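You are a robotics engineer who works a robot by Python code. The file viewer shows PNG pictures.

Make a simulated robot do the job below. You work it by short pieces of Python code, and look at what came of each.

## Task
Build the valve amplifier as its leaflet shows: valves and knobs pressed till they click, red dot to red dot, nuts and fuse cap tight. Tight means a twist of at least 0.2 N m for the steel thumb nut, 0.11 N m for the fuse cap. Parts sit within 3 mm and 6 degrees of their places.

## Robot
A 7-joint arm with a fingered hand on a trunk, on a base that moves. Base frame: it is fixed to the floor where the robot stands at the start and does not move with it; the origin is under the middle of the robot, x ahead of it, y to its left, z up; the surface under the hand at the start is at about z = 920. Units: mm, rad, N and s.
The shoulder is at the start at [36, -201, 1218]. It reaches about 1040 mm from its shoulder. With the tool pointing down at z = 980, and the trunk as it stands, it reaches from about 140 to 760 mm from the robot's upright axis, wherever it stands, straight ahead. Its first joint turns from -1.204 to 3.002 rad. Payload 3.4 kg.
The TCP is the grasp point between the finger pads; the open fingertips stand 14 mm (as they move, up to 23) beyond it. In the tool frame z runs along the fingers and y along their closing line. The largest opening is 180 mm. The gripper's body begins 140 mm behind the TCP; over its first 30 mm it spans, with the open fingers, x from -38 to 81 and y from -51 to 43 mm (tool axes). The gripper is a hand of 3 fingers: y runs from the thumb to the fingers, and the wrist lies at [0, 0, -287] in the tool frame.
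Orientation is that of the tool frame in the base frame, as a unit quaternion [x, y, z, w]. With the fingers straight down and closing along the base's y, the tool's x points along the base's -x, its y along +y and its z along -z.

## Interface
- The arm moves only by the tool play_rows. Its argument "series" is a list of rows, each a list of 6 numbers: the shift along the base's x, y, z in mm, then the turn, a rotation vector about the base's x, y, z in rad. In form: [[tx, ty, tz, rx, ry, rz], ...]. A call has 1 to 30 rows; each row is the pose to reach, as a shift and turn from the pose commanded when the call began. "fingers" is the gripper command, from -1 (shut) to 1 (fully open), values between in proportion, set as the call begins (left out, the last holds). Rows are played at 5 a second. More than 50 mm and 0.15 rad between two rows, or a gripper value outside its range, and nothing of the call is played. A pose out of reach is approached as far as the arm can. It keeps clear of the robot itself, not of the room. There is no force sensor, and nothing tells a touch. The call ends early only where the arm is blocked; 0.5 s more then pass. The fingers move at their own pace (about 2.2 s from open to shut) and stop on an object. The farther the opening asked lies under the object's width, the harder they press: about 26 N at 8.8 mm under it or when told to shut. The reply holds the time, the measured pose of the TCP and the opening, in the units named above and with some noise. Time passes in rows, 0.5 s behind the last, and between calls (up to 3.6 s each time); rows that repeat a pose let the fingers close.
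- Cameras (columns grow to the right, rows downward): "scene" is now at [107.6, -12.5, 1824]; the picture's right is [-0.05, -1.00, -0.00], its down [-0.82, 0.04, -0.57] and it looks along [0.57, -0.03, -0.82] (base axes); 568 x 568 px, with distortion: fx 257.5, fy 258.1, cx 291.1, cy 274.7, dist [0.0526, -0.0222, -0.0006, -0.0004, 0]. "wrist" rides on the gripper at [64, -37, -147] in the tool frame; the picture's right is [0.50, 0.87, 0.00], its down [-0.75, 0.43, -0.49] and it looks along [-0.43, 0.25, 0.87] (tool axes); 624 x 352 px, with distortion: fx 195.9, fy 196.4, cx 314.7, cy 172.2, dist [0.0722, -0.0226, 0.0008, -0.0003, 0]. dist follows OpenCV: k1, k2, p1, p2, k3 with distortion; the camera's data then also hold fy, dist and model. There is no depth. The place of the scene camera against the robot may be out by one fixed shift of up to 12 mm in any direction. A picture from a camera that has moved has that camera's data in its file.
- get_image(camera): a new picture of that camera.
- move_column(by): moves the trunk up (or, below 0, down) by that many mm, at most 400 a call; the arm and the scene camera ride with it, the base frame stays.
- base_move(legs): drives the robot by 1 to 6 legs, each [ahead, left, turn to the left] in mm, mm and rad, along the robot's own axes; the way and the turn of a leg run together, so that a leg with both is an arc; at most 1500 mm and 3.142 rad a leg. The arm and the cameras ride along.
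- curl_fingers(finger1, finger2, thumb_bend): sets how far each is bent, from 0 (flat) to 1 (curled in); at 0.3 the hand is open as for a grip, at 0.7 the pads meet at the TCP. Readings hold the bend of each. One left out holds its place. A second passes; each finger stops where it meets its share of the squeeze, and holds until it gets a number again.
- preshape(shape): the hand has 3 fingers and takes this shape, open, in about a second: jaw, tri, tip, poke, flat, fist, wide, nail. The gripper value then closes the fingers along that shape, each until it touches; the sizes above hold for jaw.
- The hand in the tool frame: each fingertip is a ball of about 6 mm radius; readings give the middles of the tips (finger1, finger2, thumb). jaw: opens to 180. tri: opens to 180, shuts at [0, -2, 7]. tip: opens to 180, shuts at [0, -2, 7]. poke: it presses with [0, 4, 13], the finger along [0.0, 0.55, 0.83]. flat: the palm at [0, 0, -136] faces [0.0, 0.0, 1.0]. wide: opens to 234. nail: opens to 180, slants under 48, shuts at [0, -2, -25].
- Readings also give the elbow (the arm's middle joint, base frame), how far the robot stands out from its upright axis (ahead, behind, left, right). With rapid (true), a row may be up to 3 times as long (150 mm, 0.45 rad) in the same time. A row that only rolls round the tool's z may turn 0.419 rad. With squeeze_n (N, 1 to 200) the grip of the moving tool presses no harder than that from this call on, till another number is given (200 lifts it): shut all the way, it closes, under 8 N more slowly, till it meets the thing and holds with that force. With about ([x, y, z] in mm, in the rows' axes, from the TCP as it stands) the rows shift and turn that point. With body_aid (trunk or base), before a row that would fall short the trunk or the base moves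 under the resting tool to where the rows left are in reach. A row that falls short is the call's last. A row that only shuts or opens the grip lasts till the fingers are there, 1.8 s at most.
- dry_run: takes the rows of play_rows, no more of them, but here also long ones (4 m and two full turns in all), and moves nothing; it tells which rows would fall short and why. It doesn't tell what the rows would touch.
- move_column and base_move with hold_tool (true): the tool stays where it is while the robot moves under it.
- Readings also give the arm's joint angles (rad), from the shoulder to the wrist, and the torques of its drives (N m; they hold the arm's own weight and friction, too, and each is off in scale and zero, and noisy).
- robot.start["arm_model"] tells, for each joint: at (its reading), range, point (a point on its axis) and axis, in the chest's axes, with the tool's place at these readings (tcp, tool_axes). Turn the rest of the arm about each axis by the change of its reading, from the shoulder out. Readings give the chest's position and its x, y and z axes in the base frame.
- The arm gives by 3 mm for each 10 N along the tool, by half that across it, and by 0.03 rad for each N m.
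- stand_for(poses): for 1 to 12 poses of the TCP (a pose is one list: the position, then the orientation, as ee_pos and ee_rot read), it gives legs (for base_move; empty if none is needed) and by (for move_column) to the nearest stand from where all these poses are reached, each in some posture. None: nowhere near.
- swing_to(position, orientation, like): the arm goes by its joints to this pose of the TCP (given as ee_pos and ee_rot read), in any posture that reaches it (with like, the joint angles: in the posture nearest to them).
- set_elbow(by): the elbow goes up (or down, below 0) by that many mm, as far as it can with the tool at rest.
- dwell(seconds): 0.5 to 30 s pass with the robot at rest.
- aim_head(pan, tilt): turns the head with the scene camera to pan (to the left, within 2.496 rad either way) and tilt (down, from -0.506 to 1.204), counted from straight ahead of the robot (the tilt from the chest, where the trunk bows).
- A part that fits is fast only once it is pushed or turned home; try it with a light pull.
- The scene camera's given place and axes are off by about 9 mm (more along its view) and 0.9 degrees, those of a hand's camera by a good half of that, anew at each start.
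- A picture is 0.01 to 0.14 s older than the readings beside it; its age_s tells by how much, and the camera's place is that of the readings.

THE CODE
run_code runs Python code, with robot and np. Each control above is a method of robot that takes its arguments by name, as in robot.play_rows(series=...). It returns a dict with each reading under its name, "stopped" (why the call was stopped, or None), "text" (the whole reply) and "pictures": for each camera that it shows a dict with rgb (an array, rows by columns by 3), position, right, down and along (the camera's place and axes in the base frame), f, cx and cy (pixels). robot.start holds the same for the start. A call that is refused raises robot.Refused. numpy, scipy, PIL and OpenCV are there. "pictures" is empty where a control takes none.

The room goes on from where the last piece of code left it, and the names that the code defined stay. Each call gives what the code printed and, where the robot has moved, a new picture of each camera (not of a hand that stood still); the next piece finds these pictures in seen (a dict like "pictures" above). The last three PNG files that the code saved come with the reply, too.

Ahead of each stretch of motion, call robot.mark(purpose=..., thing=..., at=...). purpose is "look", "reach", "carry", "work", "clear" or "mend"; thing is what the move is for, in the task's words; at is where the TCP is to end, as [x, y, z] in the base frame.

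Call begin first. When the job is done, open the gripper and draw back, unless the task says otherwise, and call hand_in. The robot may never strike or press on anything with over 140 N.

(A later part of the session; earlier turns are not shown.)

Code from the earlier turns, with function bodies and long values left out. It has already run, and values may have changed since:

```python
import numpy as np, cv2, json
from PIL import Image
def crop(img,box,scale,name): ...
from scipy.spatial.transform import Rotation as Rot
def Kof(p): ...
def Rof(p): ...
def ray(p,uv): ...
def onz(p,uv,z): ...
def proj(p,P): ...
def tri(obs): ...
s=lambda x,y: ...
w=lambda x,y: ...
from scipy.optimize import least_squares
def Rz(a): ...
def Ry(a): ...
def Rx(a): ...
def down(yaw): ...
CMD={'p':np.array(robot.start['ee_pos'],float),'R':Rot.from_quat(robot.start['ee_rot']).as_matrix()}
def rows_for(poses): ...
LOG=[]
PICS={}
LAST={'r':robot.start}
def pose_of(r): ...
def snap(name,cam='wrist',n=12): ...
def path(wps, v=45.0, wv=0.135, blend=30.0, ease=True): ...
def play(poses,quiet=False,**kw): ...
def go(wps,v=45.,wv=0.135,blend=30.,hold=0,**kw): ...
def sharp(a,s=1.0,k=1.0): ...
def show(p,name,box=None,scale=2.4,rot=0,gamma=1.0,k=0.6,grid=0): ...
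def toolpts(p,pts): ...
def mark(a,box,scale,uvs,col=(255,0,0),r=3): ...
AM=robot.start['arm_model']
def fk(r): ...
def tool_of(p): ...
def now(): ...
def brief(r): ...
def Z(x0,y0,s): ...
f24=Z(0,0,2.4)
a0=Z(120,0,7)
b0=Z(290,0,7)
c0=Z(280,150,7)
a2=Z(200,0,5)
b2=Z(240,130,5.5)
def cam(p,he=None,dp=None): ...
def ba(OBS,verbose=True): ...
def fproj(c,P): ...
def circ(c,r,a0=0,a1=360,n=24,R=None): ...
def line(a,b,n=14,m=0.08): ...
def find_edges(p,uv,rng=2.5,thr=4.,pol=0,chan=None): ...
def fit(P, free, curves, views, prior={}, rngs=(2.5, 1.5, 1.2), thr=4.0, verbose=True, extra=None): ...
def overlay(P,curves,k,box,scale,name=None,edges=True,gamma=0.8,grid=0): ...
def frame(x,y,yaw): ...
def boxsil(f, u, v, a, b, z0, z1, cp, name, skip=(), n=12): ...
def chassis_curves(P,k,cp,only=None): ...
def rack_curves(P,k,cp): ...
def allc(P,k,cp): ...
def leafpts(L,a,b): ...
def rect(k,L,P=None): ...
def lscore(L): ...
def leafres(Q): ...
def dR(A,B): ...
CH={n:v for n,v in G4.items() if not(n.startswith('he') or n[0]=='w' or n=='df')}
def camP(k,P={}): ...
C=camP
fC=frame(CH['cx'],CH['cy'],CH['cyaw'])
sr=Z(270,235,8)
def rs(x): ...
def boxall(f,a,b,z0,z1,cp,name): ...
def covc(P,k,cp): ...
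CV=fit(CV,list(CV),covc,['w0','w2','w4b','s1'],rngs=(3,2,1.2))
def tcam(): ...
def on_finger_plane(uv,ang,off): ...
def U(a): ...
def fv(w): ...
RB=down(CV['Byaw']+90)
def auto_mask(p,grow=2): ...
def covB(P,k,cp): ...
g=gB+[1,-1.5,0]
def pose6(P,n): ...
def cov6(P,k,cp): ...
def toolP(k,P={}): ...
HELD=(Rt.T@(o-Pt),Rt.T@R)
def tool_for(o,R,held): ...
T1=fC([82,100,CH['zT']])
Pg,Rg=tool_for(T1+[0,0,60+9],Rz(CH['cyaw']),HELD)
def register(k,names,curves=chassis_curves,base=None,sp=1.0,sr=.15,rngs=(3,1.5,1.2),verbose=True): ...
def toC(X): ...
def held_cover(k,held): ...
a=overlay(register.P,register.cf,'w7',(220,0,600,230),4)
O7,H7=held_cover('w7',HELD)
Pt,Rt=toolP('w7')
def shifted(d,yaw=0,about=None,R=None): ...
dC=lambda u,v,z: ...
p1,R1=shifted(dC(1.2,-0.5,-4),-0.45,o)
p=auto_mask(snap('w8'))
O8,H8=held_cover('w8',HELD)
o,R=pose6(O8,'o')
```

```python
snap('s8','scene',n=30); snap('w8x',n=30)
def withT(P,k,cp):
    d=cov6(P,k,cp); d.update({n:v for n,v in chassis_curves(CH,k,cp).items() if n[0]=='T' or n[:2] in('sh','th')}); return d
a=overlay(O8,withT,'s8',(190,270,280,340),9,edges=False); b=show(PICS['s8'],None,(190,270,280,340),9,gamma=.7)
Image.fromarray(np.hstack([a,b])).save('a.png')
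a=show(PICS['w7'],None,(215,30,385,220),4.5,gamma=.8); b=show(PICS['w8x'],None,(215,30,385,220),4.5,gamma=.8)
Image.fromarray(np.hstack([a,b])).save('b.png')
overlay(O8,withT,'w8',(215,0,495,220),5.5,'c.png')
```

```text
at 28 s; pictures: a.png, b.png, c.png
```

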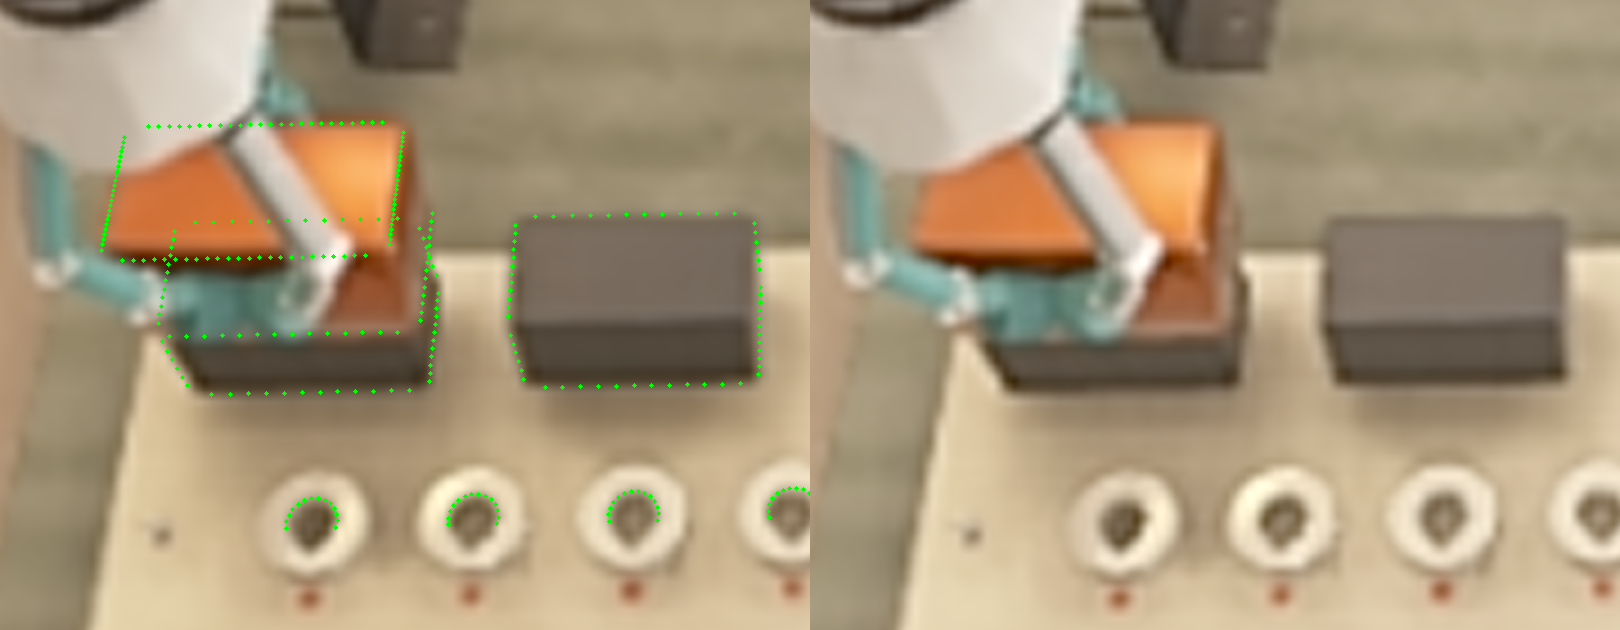

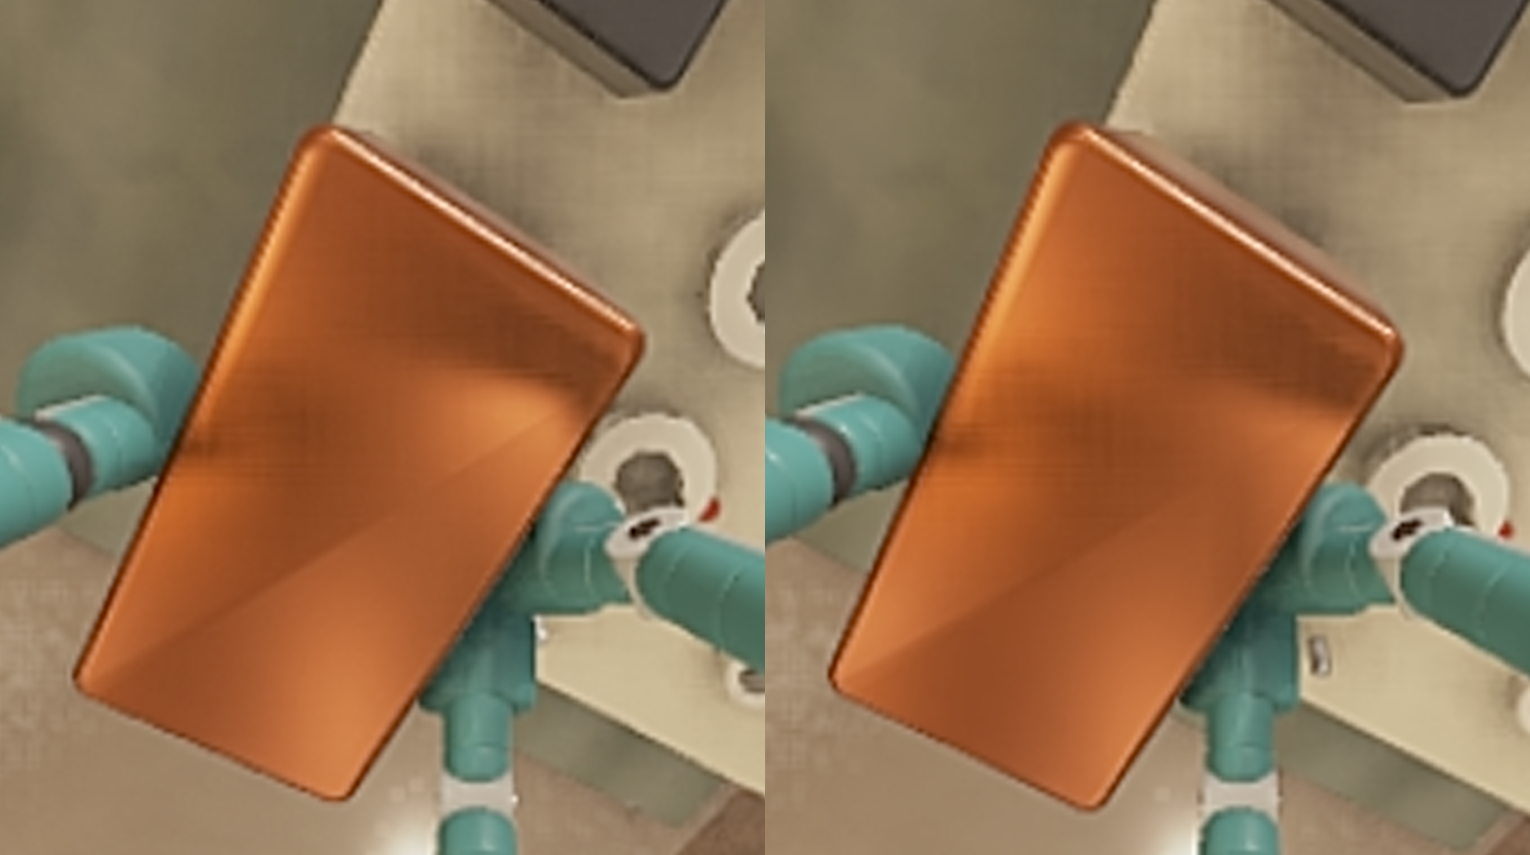

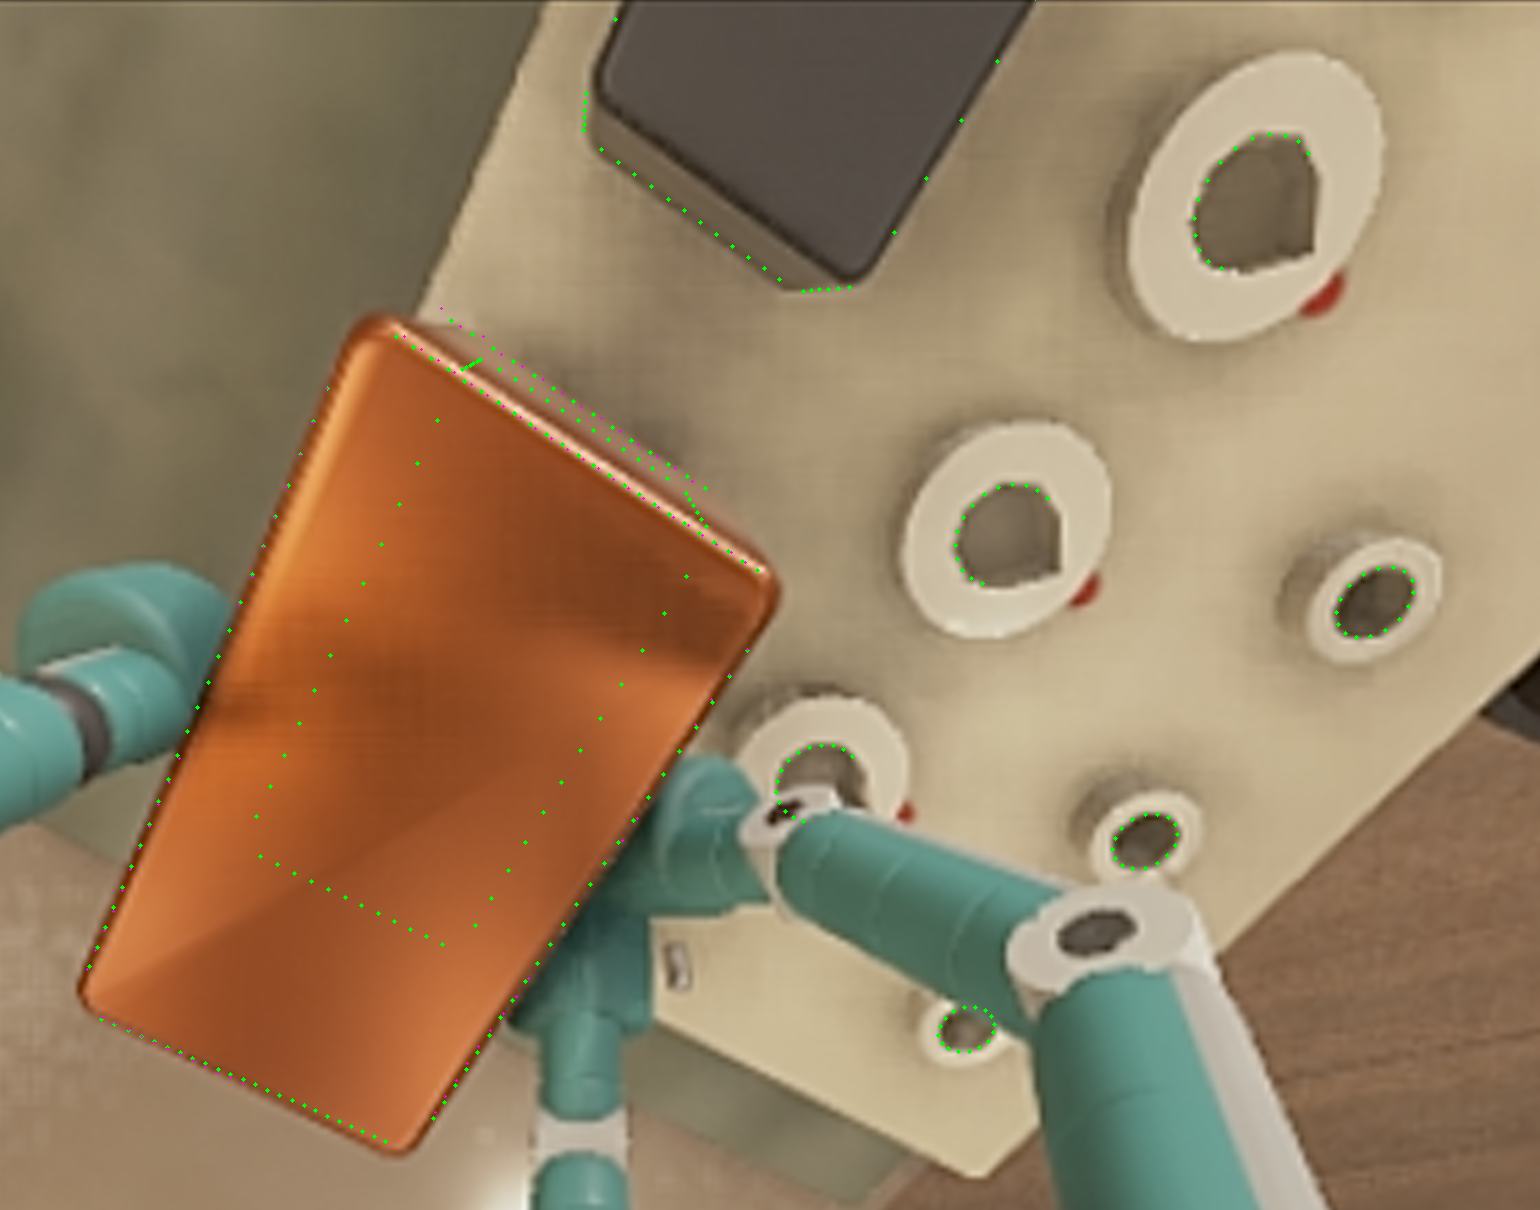

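```python
def joints(r):
    q=np.array(r['joint angles'])-np.array(AM['at']); T=np.eye(4); Cc=np.array(r['chest axes']).T; pts=[];axs=[]
    for pt,ax,a in zip(AM['point'],AM['axis'],q):
        ax=np.array(ax)/np.linalg.norm(ax); pts.append(Cc@(T[:3,:3]@pt+T[:3,3])+r['chest position']); axs.append(Cc@T[:3,:3]@ax)
        Rj=Rot.from_rotvec(ax*a).as_matrix(); M=np.eye(4); M[:3,:3]=Rj; M[:3,3]=np.array(pt)-Rj@np.array(pt); T=T@M
    return np.array(pts),np.array(axs)
def wrench(r0,r1,at=None,sm=.15):
    pts,axs=joints(r1); at=fk(r1)[0] if at is None else np.array(at)
    Jt=np.c_[np.cross(axs,(at-pts)/1000),axs]; dt=-(np.array(r1['joint torques'])-np.array(r0['joint torques']))
    sg=np.array([.8,.8,.5,.5,.1,.1,.04]); A=np.r_[Jt/sg[:,None],np.c_[np.zeros((3,3)),np.eye(3)/sm]]; x=np.linalg.lstsq(A,np.r_[dt/sg,0,0,0],rcond=None)[0]
    return x,dt-Jt@x
r7,r8=PICS['w7']['read'],PICS['w8']['read']
print(wrench(r7,r8,T1,.3)); print(wrench(r7,r8,T1,1e-3))
print('fk',fk(r8)[0]-fk(r7)[0],dR(fk(r8)[1],fk(r7)[1]),'chest',r7['chest position'],r8['chest position'],r7['chest axes'][2],r8['chest axes'][2])
print('reg',toolP('w8')[0]-toolP('w7')[0],dR(toolP('w8')[1],toolP('w7')[1]),'cmd',PICS['w8']['cmd'][0]-PICS['w7']['cmd'][0])
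print(joints(r8))
for k in('w6','w7','w8x'): PICS[k+'_']=PICS[k]
Image.fromarray(np.vstack([show(PICS[k],None,(275,45,375,115),9,gamma=.8,k=.8,grid=10) for k in ('w7','w8x')])).save('a.png')
```

```text
(array([ 1.88,  1.04, 10.94, -0.02,  0.15, -0.  ]), array([-0.57, -0.52,  0.28, -0.62, -0.  ,  0.02, -0.  ]))
(array([ 1.46,  0.97, 10.91, -0.  ,  0.  ,  0.  ]), array([-0.63, -0.39,  0.26, -0.74,  0.01,  0.02, -0.01]))
fk [  3.61  -1.11 -15.79] [ 0.3  -0.27 -0.62] chest [20.9, 0.0, 1217.2] [19.5, -0.9, 1217.3] [0.0571, -0.0009, 0.9984] [0.0563, -0.0013, 0.9984]
reg [  3.81  -0.21 -16.01] [ 0.25 -0.12 -0.51] cmd [  1.2   -0.34 -21.  ]
(array([[  35.83, -121.5 , 1217.22],
       [  35.84, -196.5 , 1217.42],
       [ 147.73, -188.1 , 1244.39],
       [ 406.15, -136.45, 1308.72],
       [ 478.47,  -45.88, 1331.37],
       [ 509.85,  200.14, 1366.2 ],
       [ 510.33,  200.03, 1311.2 ]]), array([[ 0.  , -1.  ,  0.  ],
       [ 0.23, -0.  , -0.97],
       [ 0.97,  0.07,  0.23],
       [-0.23, -0.06,  0.97],
       [ 0.38,  0.91,  0.15],
       [-0.92,  0.39, -0.01],
       [ 0.01, -0.  , -1.  ]]))
at 28 s; pictures: a.png
```

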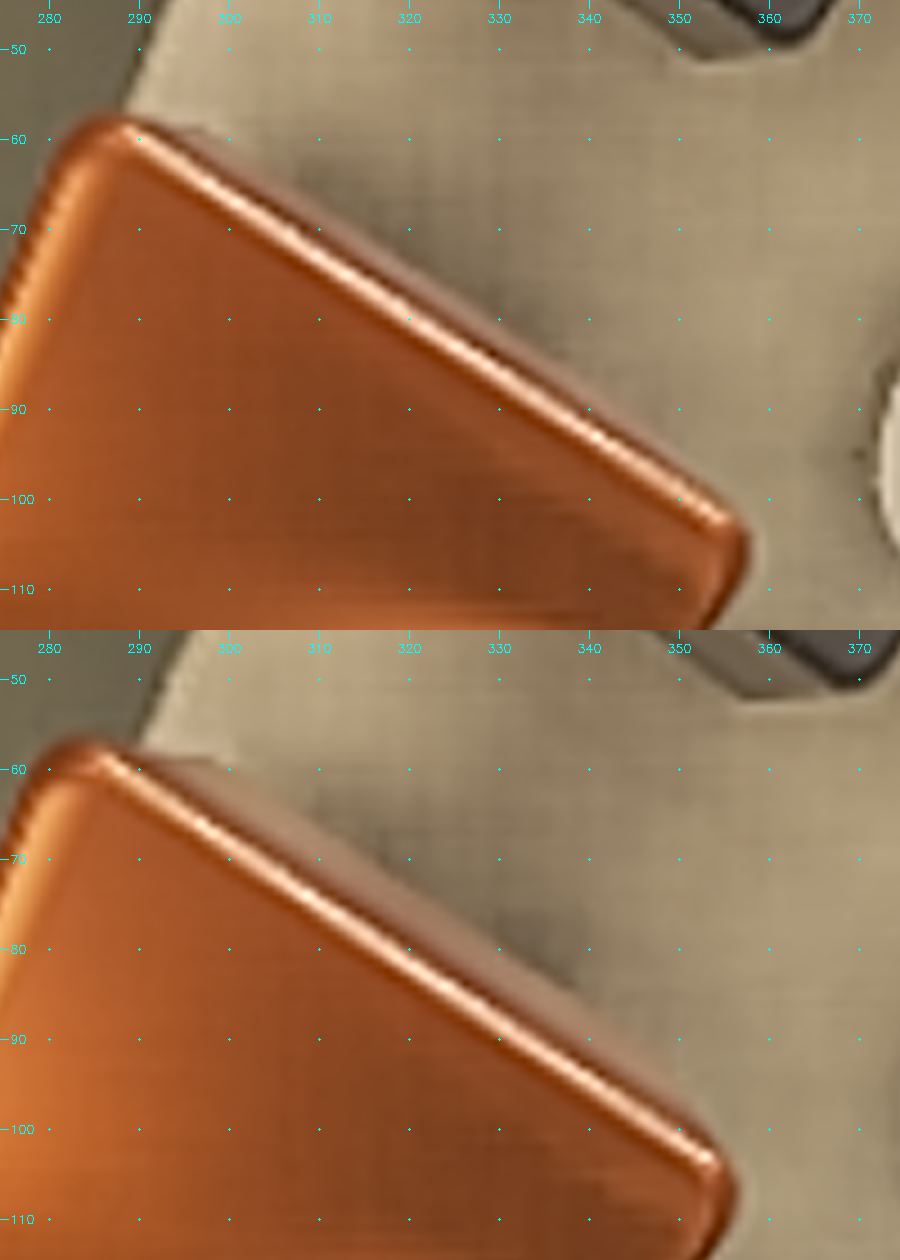

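```python
robot.mark(purpose='mend',thing='transformer cover',at=(CMD['p']+dC(-2.5,0,-4)).tolist())
p0,R0=CMD['p'].copy(),CMD['R'].copy()
r=play([(p0+dC(-1,0,3),R0),(p0+dC(-2.5,0,3.5),R0),(p0+dC(-2.5,0,1),R0),(p0+dC(-2.5,0,-2),R0),(p0+dC(-2.5,0,-2),R0)])
print(wrench(r7,r,T1,.3)[0])
p=auto_mask(snap('w9'))
register('w9',['sh2','sh3','so2','so3','th2','th3','T2t','cF'])
O9,H9=held_cover('w9',H8); print(H9[0],dR(H9[1],HELD[1]))
o,R=pose6(O9,'o'); print('top',toC(o),'bottom',toC(o-60*R[:,2]),'yaw',O9['oyaw']-CH['cyaw'])
show(p,'a.png',(275,45,375,115),9,gamma=.8,k=.8,grid=10)
```

```text
t 29.2 stop None tcp [ 514.72  193.07 1070.35] dp [ 1.6  -1.48  1.02] drot [0.23 0.05 0.15] w 52.2 bend [0.71, 0.71, 0.47]
   tips [[2.4, 2.3, 7.3], [-4.6, 3.0, 5.5], [0.3, -61.1, 7.1]] q [1.852, -0.066, -1.513, 1.101, -1.393, 1.71, 1.246] tau [23.85, 1.73, 9.81, -0.71, 1.25, -0.01, 0.01] roll [1.745, -4.189]
[ 1.84  0.28  0.15 -0.12  0.07  0.07]
n 111 mad px 0.29 w9_0=-0.11(0.18) w9_1=0.44(0.28) w9_2=-0.15(0.38) w9_3=0.10(0.11) w9_4=0.07(0.08) w9_5=-0.01(0.08)
Traceback (most recent call last):
  File "code36", line 8, in <module>
    O9,H9=held_cover('w9',H8); print(H9[0],dR(H9[1],HELD[1]))
          ~~~~~~~~~~^^^^^^^^^
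  File "code32", line 10, in held_cover
    O={'ox':o[0],'oy':o[1],'oz':o[2],'oyaw':e[0],'ory':e[1],'orx':e[2]}; O=fit(O,list(O),cov6,[k],rngs=(2,1.2)); o,R=pose6(O,'o')
                                                                           ~~~^^^^^^^^^^^^^^^^^^^^^^^^^^^^^^^^^
  File "code17", line 66, in fit
    s=least_squares(res,[P[n] for n in free],loss='soft_l1',max_nfev=30,diff_step=None)
ValueError: could not broadcast input array from shape (83,) into shape (97,)
at 29 s; pictures: scene, wrist
```

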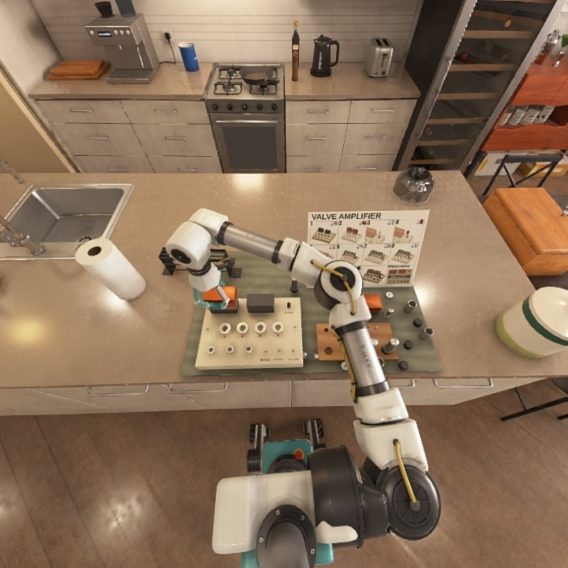

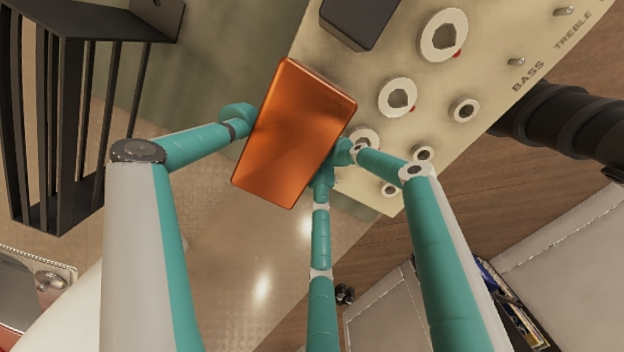

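```python
def fit(P,free,curves,views,prior={},rngs=(2.5,1.5,1.2),thr=4.,verbose=True,extra=None):
    P=dict(P)
    def get(P,k):
        c=camP(k,P); d=curves(P,k,c['position']); return c,{n:(v if isinstance(v,tuple) else (v,{})) for n,v in d.items()}
    for rng in rngs:
        M={}
        for k in views:
            c,d=get(P,k)
            for n,(X,o) in d.items():
                if ((X-c['position'])@c['along']).min()<20: continue
                e,nn,ok,st=find_edges(PICS[k],fproj(c,X),rng,o.get('thr',thr),o.get('pol',0),o.get('chan'))
                if ok.sum()>=2: M[k,n]=(e,nn,ok,o.get('w',1.))
        def res(x,split=False):
            Q=dict(P); Q.update(zip(free,x)); out={}; g={k:get(Q,k) for k in views}
            for (k,n),(e,nn,ok,w) in M.items():
                c,d=g[k]; out[k,n]=((fproj(c,d[n][0])-e)*nn).sum(1)[ok]*(1 if split else w/0.3) if n in d else np.zeros(ok.sum())
            if split: return out
            pr=[(Q[n]-m)/s for n,(m,s) in prior.items()]
            return np.r_[np.concatenate(list(out.values())),pr,extra(Q) if extra else []]
        x0=np.array([P[n] for n in free],float); npr=len(prior)
        def rob(d):
            v=res(x0+d); nb=sum(m[2].sum() for m in M.values()); z=v[:nb]; v[:nb]=np.sign(z)*np.sqrt(2*(np.sqrt(1+z*z)-1)); return v
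        s=least_squares(rob,np.zeros(len(free)),max_nfev=30,method='lm' if False else 'trf',jac=lambda d:np.stack([(rob(d+1e-3*e)-r0)/1e-3 for r0 in [rob(d)] for e in np.eye(len(d))],1))
        xs=x0+s.x; P.update(zip(free,map(float,xs)))
    sd=np.sqrt(np.diag(np.linalg.pinv(s.jac.T@s.jac))); R=res(xs,True); allr=np.concatenate(list(R.values()))
    if verbose: print('n',len(allr),'mad px %.2f'%(1.48*np.median(abs(allr))),' '.join('%s=%.2f(%.2f)'%(n,P[n],d) for n,d in zip(free,sd)))
    fit.M=M; fit.R=R; fit.get=get
    return P
O9,H9=held_cover('w9',H8); o,R=pose6(O9,'o'); print('top',toC(o))
p0,R0=CMD['p'].copy(),CMD['R'].copy(); tgt=p0+dC(-0.8,0.5,1025-p0[2])
robot.mark(purpose='carry',thing='transformer cover',at=tgt.tolist())
r=go([(tgt,R0)],v=9,hold=1); print(wrench(r7,r,T1,.3)[0])
p=auto_mask(snap('w10'))
register('w10',['sh2','sh3','so2','so3','th2','th3','T2t','cF'])
O10,H10=held_cover('w10',H9); o,R=pose6(O10,'o'); print('top',toC(o),H10[0])
```

```text
n 92 mad px 0.20 ox=544.68(0.06) oy=189.66(0.04) oz=1081.64(0.14) oyaw=-2.56(0.08) ory=2.26(0.35) orx=0.28(0.12)
top [  83.17   98.72 1081.64]
t 30.7 stop None tcp [ 513.16  195.05 1025.49] dp [ 0.81 -0.03  0.49] drot [ 0.01 -0.32  0.07] w 52.2 bend [0.71, 0.71, 0.47]
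   tips [[3.9, 2.3, 7.1], [-4.1, 2.0, 5.3], [0.3, -61.1, 7.1]] q [1.798, -0.058, -1.566, 1.147, -1.421, 1.639, 1.269] tau [23.47, 0.88, 10.25, -0.03, 1.55, 0.0, 0.0] roll [1.745, -4.189]
[ 3.42 -0.03 -0.05 -0.11  0.14  0.05]
n 97 mad px 0.40 w10_0=0.37(0.14) w10_1=-0.11(0.16) w10_2=0.30(0.28) w10_3=0.06(0.09) w10_4=0.20(0.07) w10_5=0.12(0.07)
n 91 mad px 0.14 ox=543.70(0.05) oy=191.33(0.04) oz=1037.09(0.13) oyaw=-2.60(0.08) ory=1.69(0.34) orx=-0.25(0.11)
top [  82.11  100.34 1037.09] [  1.86 -30.39 -11.16]
at 31 s; pictures: scene, wrist
```

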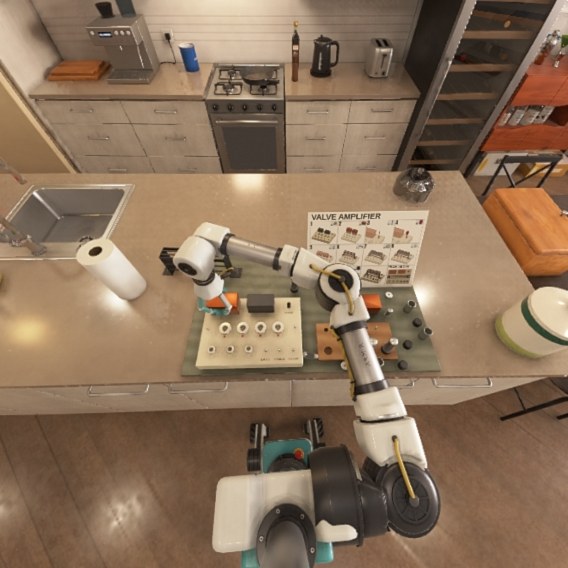

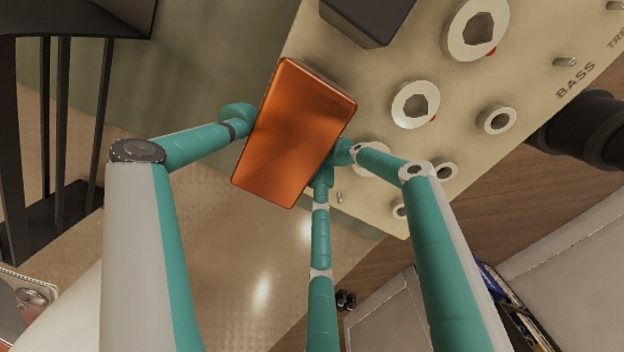

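```python
p0,R0=CMD['p'].copy(),CMD['R'].copy()
r=play([(p0-[0,0,3],R0)]); print(wrench(r7,r,T1,.3)[0])
robot.mark(purpose='clear',thing='transformer cover',at=(p0+[0,0,70]).tolist())
def curl(a,b,t):
    r=robot.curl_fingers(finger1=a,finger2=b,thumb_bend=t); LAST['r']=r; LOG.append({k:v for k,v in r.items() if k!='pictures'}); brief(r); return r
r=curl(.62,.62,.42)
p=auto_mask(snap('w11'))
register('w11',['sh2','sh3','so2','so3','th2','th3','T2t','cF'])
O11,H11=held_cover('w11',H10); o,R=pose6(O11,'o'); print('top',toC(o))
w5z=f24
L={'bigA(mid)':[('w0',a0(1201,1014)),('w2',b2(557,664)),('s1',sr(523,484)),('w5',f24(908,752))],
'bigB(back)':[('w0',c0(364,400)),('w2',b2(601,986)),('s1',sr(187,341)),('w5',f24(705,608))],
'bigC(rack3)':[('w0',a0(1208,55)),('w2',a2(1135,725)),('s1',sr(815,851)),('w4',f24(1098,748))],
'bigD(rack4)':[('w2',a2(1003,466)),('s1',sr(980,851))],
'smallA':[('w0',a0(575,384)),('w2',a2(396,643)),('s1',sr(954,601))],
'smallB':[('w0',a0(1204,1122)),('s1',sr(446,440)),('w5',f24(892,618))],
'cap':[('w0',a0(1022,1002)),('w2',b2(323,486)),('s1',sr(572,446))],
'fuse':[('w0',a0(918,305)),('w2',a2(692,668)),('s1',sr(842,733))],
'nutB':[('w2',a2(156,700)),('s1',sr(940,473)),('w4',f24(1354,574))],
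'nutF':[('w0',b0(455,133)),('w2',b2(1168,81)),('w3',f24(1208,78)),('s1',sr(588,1040))],
'shieldA':[('w0',a0(159,242)),('s1',sr(1123,546))],
'knobA':[('w2',a2(215,167)),('s1',sr(1172,688))],'knobB':[('w2',a2(644,153)),('s1',sr(1096,868))],'knobC':[('w2',a2(988,68)),('s1',sr(1057,1032))]}
LOC={}
for n,ob in L.items(): X,e=tri([(C(k),uv) for k,uv in ob]); LOC[n]=X; print(n,X,e)
print('shieldB',onz(C('s1'),sr(1257,764),LOC['shieldA'][2]),'shieldC',onz(C('s1'),sr(859,1007),LOC['shieldA'][2]))
```

```text
t 31.3 stop None tcp [ 512.19  194.78 1023.94] dp [-0.16 -0.3   1.94] drot [ 0.17 -0.74  0.03] w 51.9 bend [0.71, 0.71, 0.47]
   tips [[3.9, 2.3, 7.1], [-4.1, 2.0, 5.3], [0.3, -61.1, 7.1]] q [1.798, -0.056, -1.567, 1.154, -1.426, 1.632, 1.276] tau [22.03, -0.19, 8.68, 0.29, 1.61, -0.04, -0.02] roll [1.745, -4.189]
[ 3.89 -0.62  3.8  -0.04  0.15  0.04]
t 32.5 stop None tcp [ 512.15  195.25 1023.38] dp [-0.2   0.17  1.38] drot [ 0.18 -0.14  0.13] w 69.8 bend [0.62, 0.62, 0.42]
   tips [[20.7, 12.6, 6.6], [-21.0, 12.9, 8.0], [0.1, -70.4, 6.8]] q [1.792, -0.058, -1.567, 1.147, -1.421, 1.635, 1.271] tau [24.24, 1.19, 9.57, -1.01, 0.77, -0.16, -0.08] roll None
n 78 mad px 0.39 w11_0=-0.35(0.17) w11_1=-0.29(0.16) w11_2=-0.46(0.34) w11_3=0.07(0.09) w11_4=0.21(0.07) w11_5=0.04(0.07)
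n 105 mad px 0.24 ox=543.08(0.05) oy=191.05(0.04) oz=1036.18(0.12) oyaw=-2.48(0.08) ory=0.06(0.35) orx=0.19(0.11)
top [  81.5   100.03 1036.18]
bigA(mid) [ 539.54 -206.8  1025.9 ] [1.1, 0.7, 0.5, 1.2]
bigB(back) [ 625.07  -64.49 1025.88] [0.6, 0.8, 0.9, 1.1]
bigC(rack3) [ 368.36 -291.82 1029.93] [1.9, 1.5, 1.5, 1.7]
bigD(rack4) [ 363.31 -356.16 1029.53] [0.3, 0.3]
smallA [ 493.79 -399.86  978.45] [0.5, 0.5, 0.9]
smallB [ 590.57 -185.86  979.44] [1.2, 0.7, 0.6]
cap [ 596.73 -251.29  954.17] [1.3, 0.6, 0.9]
fuse [ 439.95 -340.08  964.38] [0.6, 0.3, 0.4]
nutB [ 577.23 -429.11  942.87] [0.3, 0.6, 0.8]
nutF [ 323.23 -209.16  943.42] [0.3, 0.5, 0.8, 0.2]
shieldA [ 513.48 -482.    981.94] [0.4, 0.4]
knobA [ 459.08 -501.48  943.56] [1.0, 1.0]
knobB [ 379.49 -439.46  945.8 ] [0.6, 0.6]
knobC [ 313.06 -401.53  946.15] [1.0, 1.0]
shieldB [ 408.42 -503.45  981.94] shieldC [ 319.34 -310.34  981.94]
at 33 s; pictures: scene, wrist
```

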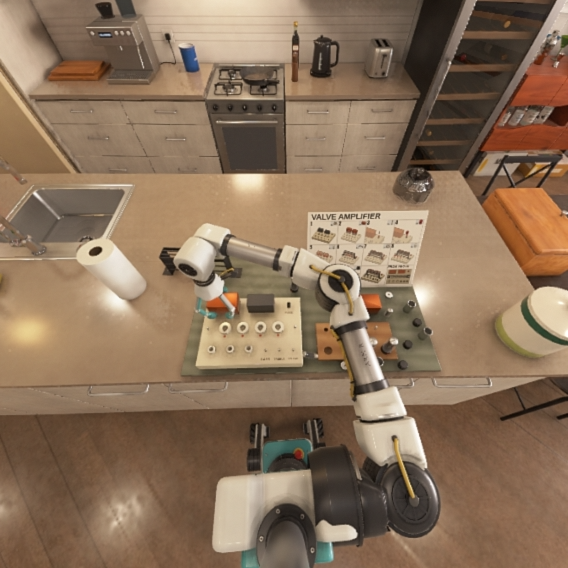

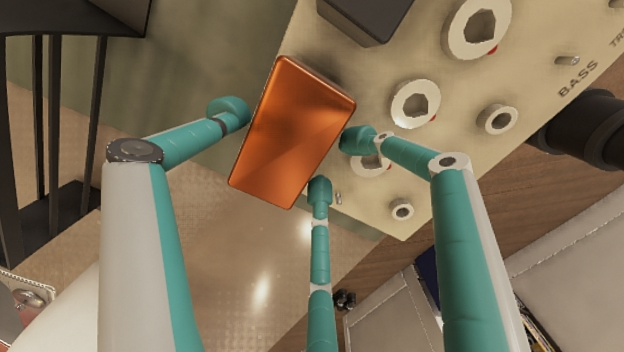

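```python
p0,R0=CMD['p'].copy(),CMD['R'].copy()
gA=np.array([CV['Ax'],CV['Ay'],976.])-29.5*U(CV['Ayaw']); RA=down(CV['Ayaw']+90)
robot.mark(purpose='reach',thing='transformer cover',at=gA.tolist())
r=go([(p0+[0,0,62],R0),(gA+[0,0,108],RA),(gA+[0,0,40],RA)],v=44,blend=35,hold=2)
p=auto_mask(snap('w12')); show(p,'a.png',grid=0)
```

```text
t 36.4 stop None tcp [ 500.46 -318.46 1017.12] dp [-2.02 -0.55  1.12] drot [-0.1   0.05  0.19] w 69.3 bend [0.62, 0.62, 0.42]
   tips [[20.7, 12.6, 6.6], [-21.0, 12.9, 8.0], [-0.4, -68.9, 7.0]] q [1.737, 1.133, -1.492, 1.719, -1.501, 1.745, 0.635] tau [17.15, -1.68, 10.43, -0.36, 0.72, -0.25, 0.01] roll [2.269, -3.491]
at 36 s; pictures: scene, wrist, a.png
```

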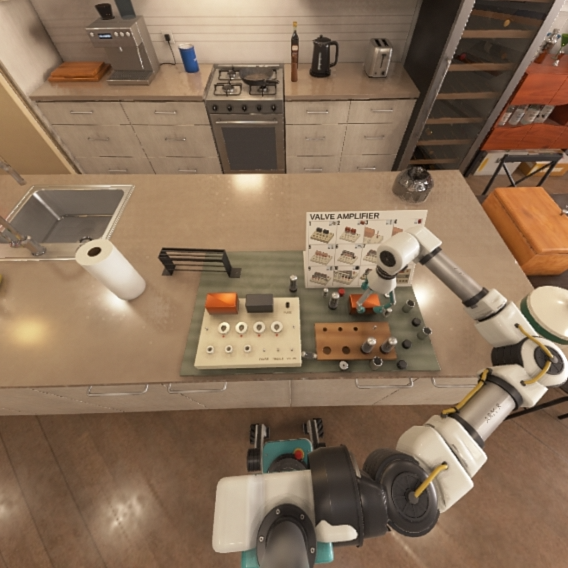

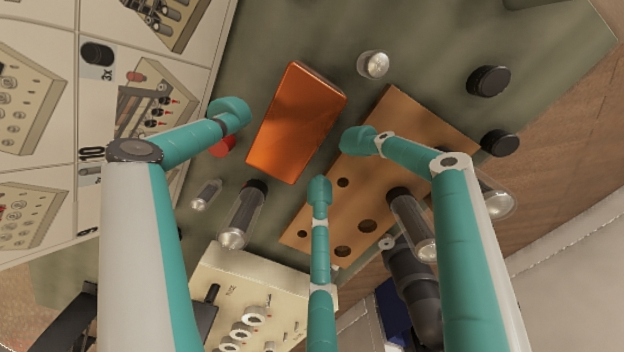

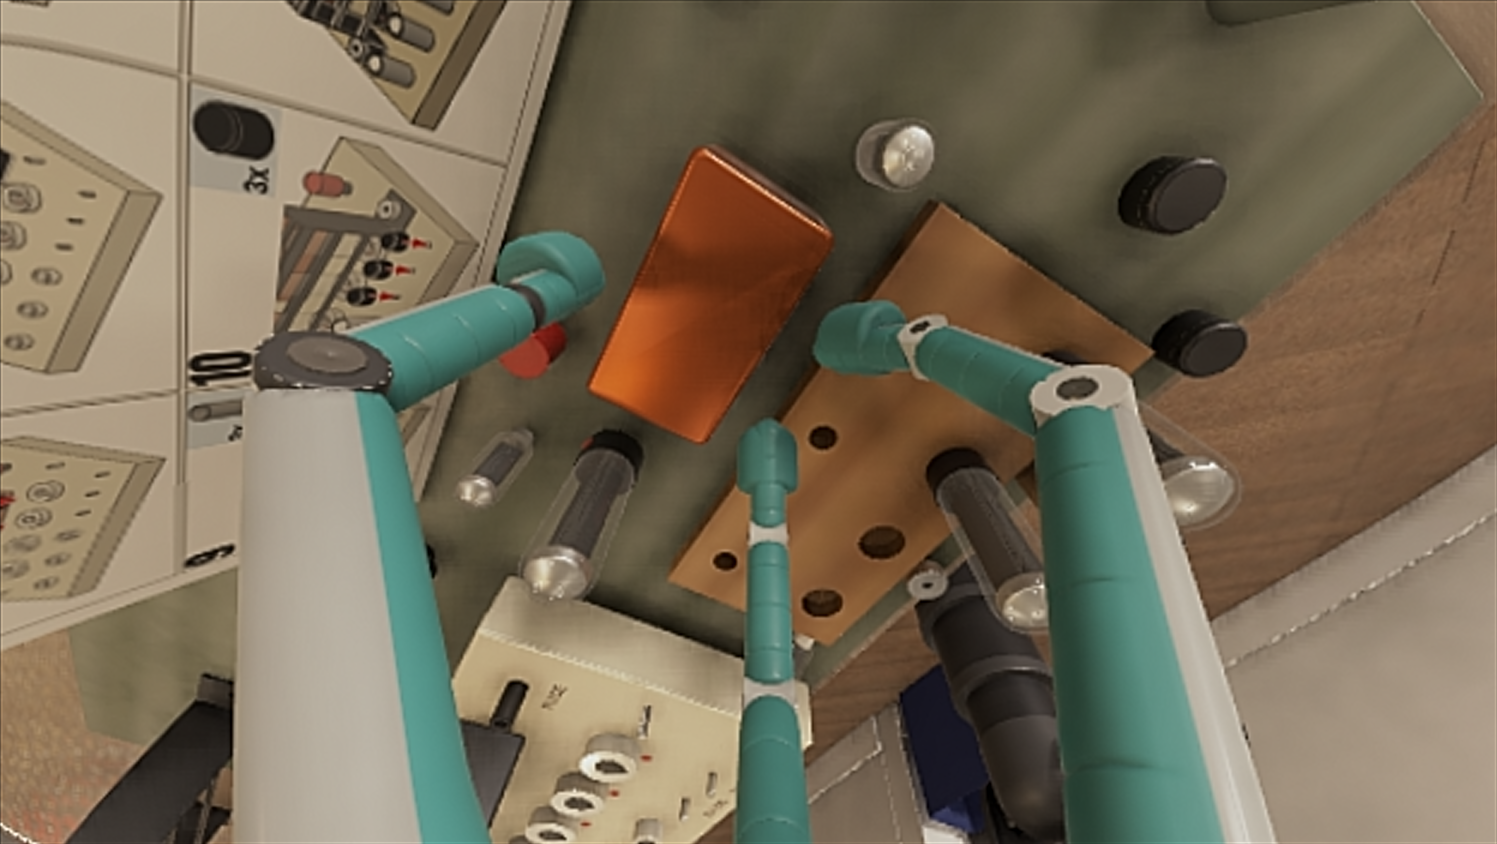

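```python
O={'ox':CV['Ax'],'oy':CV['Ay'],'oz':989.,'oyaw':CV['Ayaw'],'orx':0.,'ory':0.}
O=fit(O,['ox','oy','oz','oyaw'],cov6,['w12'],rngs=(3,2,1.2))
Pt,Rt=toolP('w12'); want=np.array([O['ox'],O['oy'],O['oz']-12])-29.5*U(O['oyaw'])
d=want-Pt; print(d); assert np.abs(d[:2]).max()<6
g=CMD['p']+d; Rg=Rot.from_matrix(down(O['oyaw']+90)@Rt.T@CMD['R']).as_matrix()
r=go([(g,Rg)],v=22,quiet=True)
r=play([(g,Rg)],fingers=-1,squeeze_n=15)
p=auto_mask(snap('w13'))
O13,H13=held_cover('w13',HELD); print(H13[0],dR(H13[1],HELD[1]))
overlay(O13,cov6,'w13',(180,30,460,250),5,'a.png')
```

```text
n 107 mad px 0.24 ox=530.52(0.04) oy=-318.81(0.06) oz=987.80(0.14) oyaw=-2.75(0.09)
[  0.6    1.06 -41.32]
t 38.1 stop None tcp [ 502.48 -316.54  975.34] dp [-0.6   0.3   0.67] drot [-0.2   0.16 -0.02] w 64.4 bend [0.65, 0.66, 0.45]
   tips [[15.3, 8.9, 6.9], [-12.6, 7.1, 7.9], [0.0, -62.0, 7.6]] q [1.669, 1.14, -1.511, 1.735, -1.539, 1.67, 0.649] tau [17.71, -1.51, 10.52, -0.24, 0.96, 0.04, -0.09] roll [2.269, -3.491]
n 78 mad px 0.39 ox=532.52(0.11) oy=-320.46(0.05) oz=990.18(0.33) oyaw=-2.55(0.09) ory=17.16(0.79) orx=0.88(0.15)
[  2.39 -30.18 -14.89] [-16.9   -0.55   0.06]
at 38 s; pictures: scene, wrist, a.png
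```

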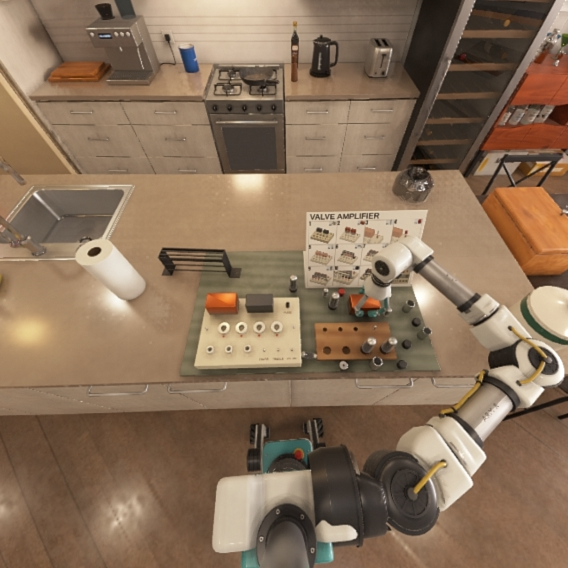

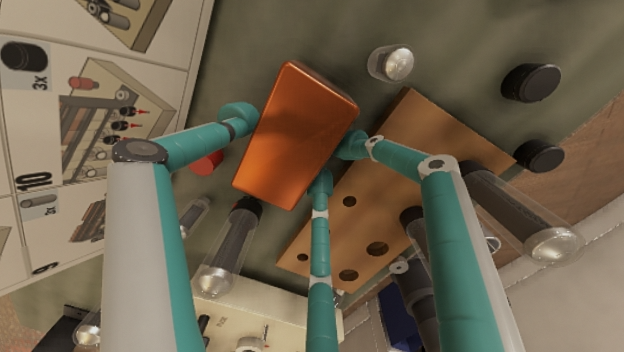

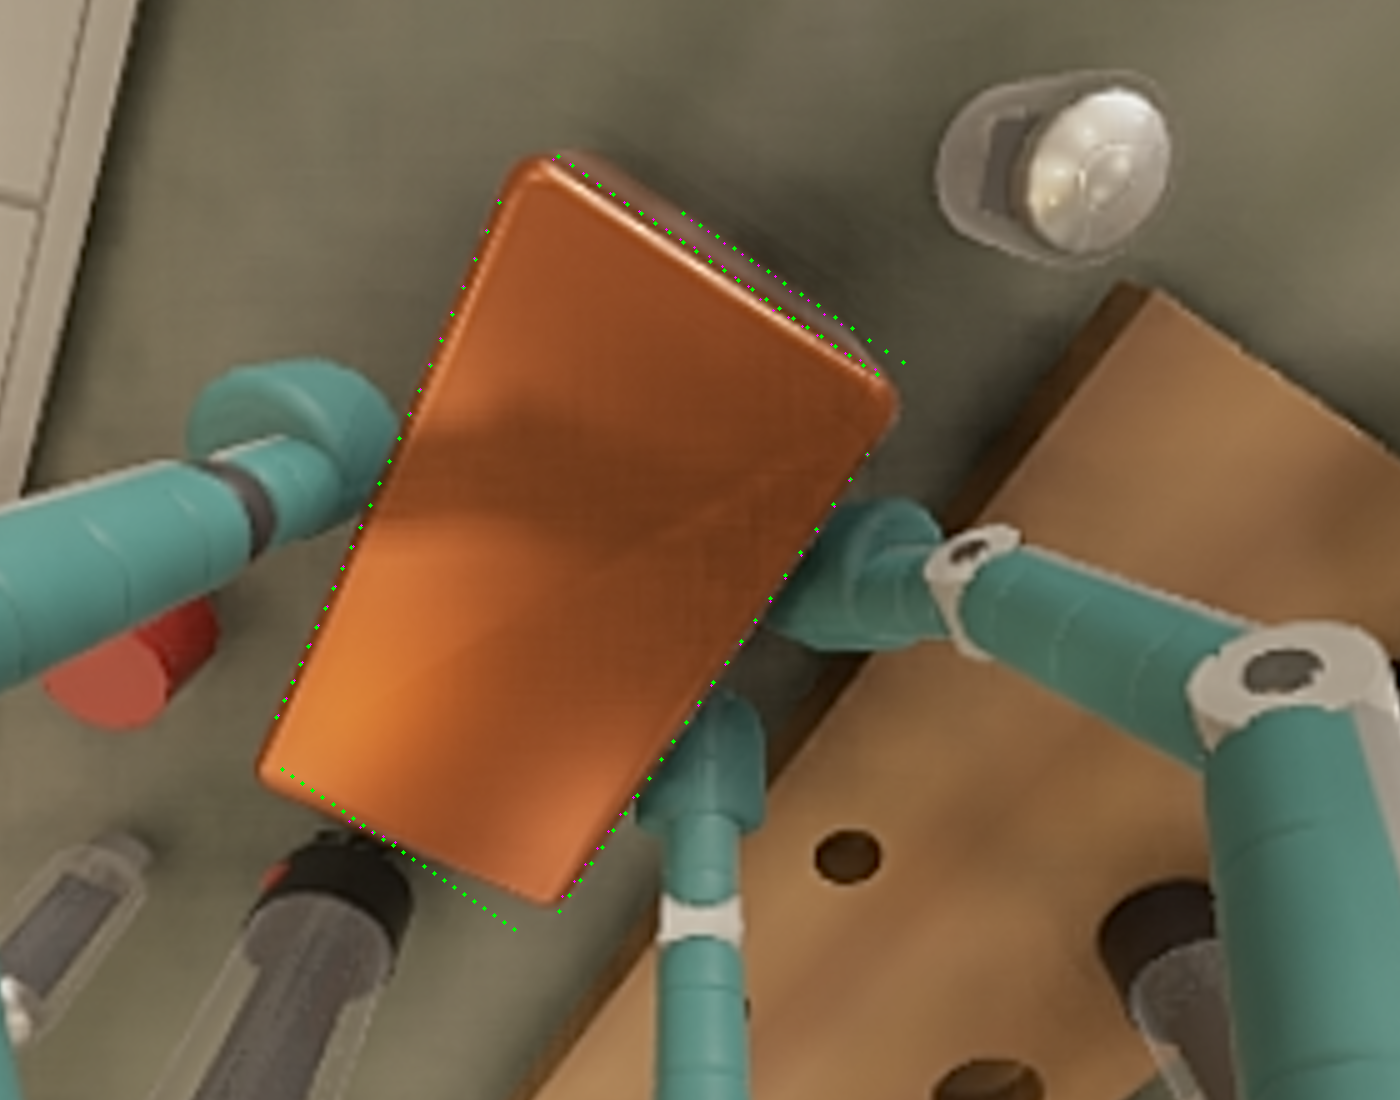

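```python
r=play([(g,Rg)]*3,fingers=-1,squeeze_n=15)
p=auto_mask(snap('w13'))
def held_cover(k,held,sd=1.5):
    Pt,Rt=toolP(k); o=Pt+Rt@held[0]; e=Rot.from_matrix(Rt@held[1]).as_euler('ZYX',degrees=True)
    O={'ox':o[0],'oy':o[1],'oz':o[2],'oyaw':e[0],'ory':e[1],'orx':e[2]}
    O=fit(O,['ox','oy','oz','oyaw'],cov6,[k],rngs=(4,2.5),verbose=False)
    O=fit(O,list(O),cov6,[k],{'ory':(e[1],sd),'orx':(e[2],sd)},rngs=(2,1.2)); o,R=pose6(O,'o')
    return O,(Rt.T@(o-Pt),Rt.T@R)
O13,H13=held_cover('w13',HELD); print(H13[0],dR(H13[1],HELD[1]))
overlay(O13,cov6,'w13',(180,30,460,250),5,'a.png')
```

```text
t 40.1 stop None tcp [ 503.1  -315.63  976.3 ] dp [0.01 1.22 1.63] drot [-0.03  0.1   0.01] w 51.3 bend [0.7, 0.71, 0.47]
   tips [[4.8, 2.4, 7.3], [-3.2, 1.8, 6.6], [0.5, -60.9, 8.0]] q [1.693, 1.14, -1.541, 1.735, -1.529, 1.66, 0.648] tau [18.53, -1.08, 10.76, -0.32, 0.9, -0.26, -0.14] roll [2.269, -3.491]
n 89 mad px 0.22 ox=532.38(0.05) oy=-319.30(0.05) oz=988.97(0.12) oyaw=-1.62(0.08) ory=0.18(0.32) orx=-0.03(0.11)
[  2.16 -29.42 -12.7 ] [ 0.04  0.41 -0.91]
at 40 s; pictures: scene, wrist, a.png
```

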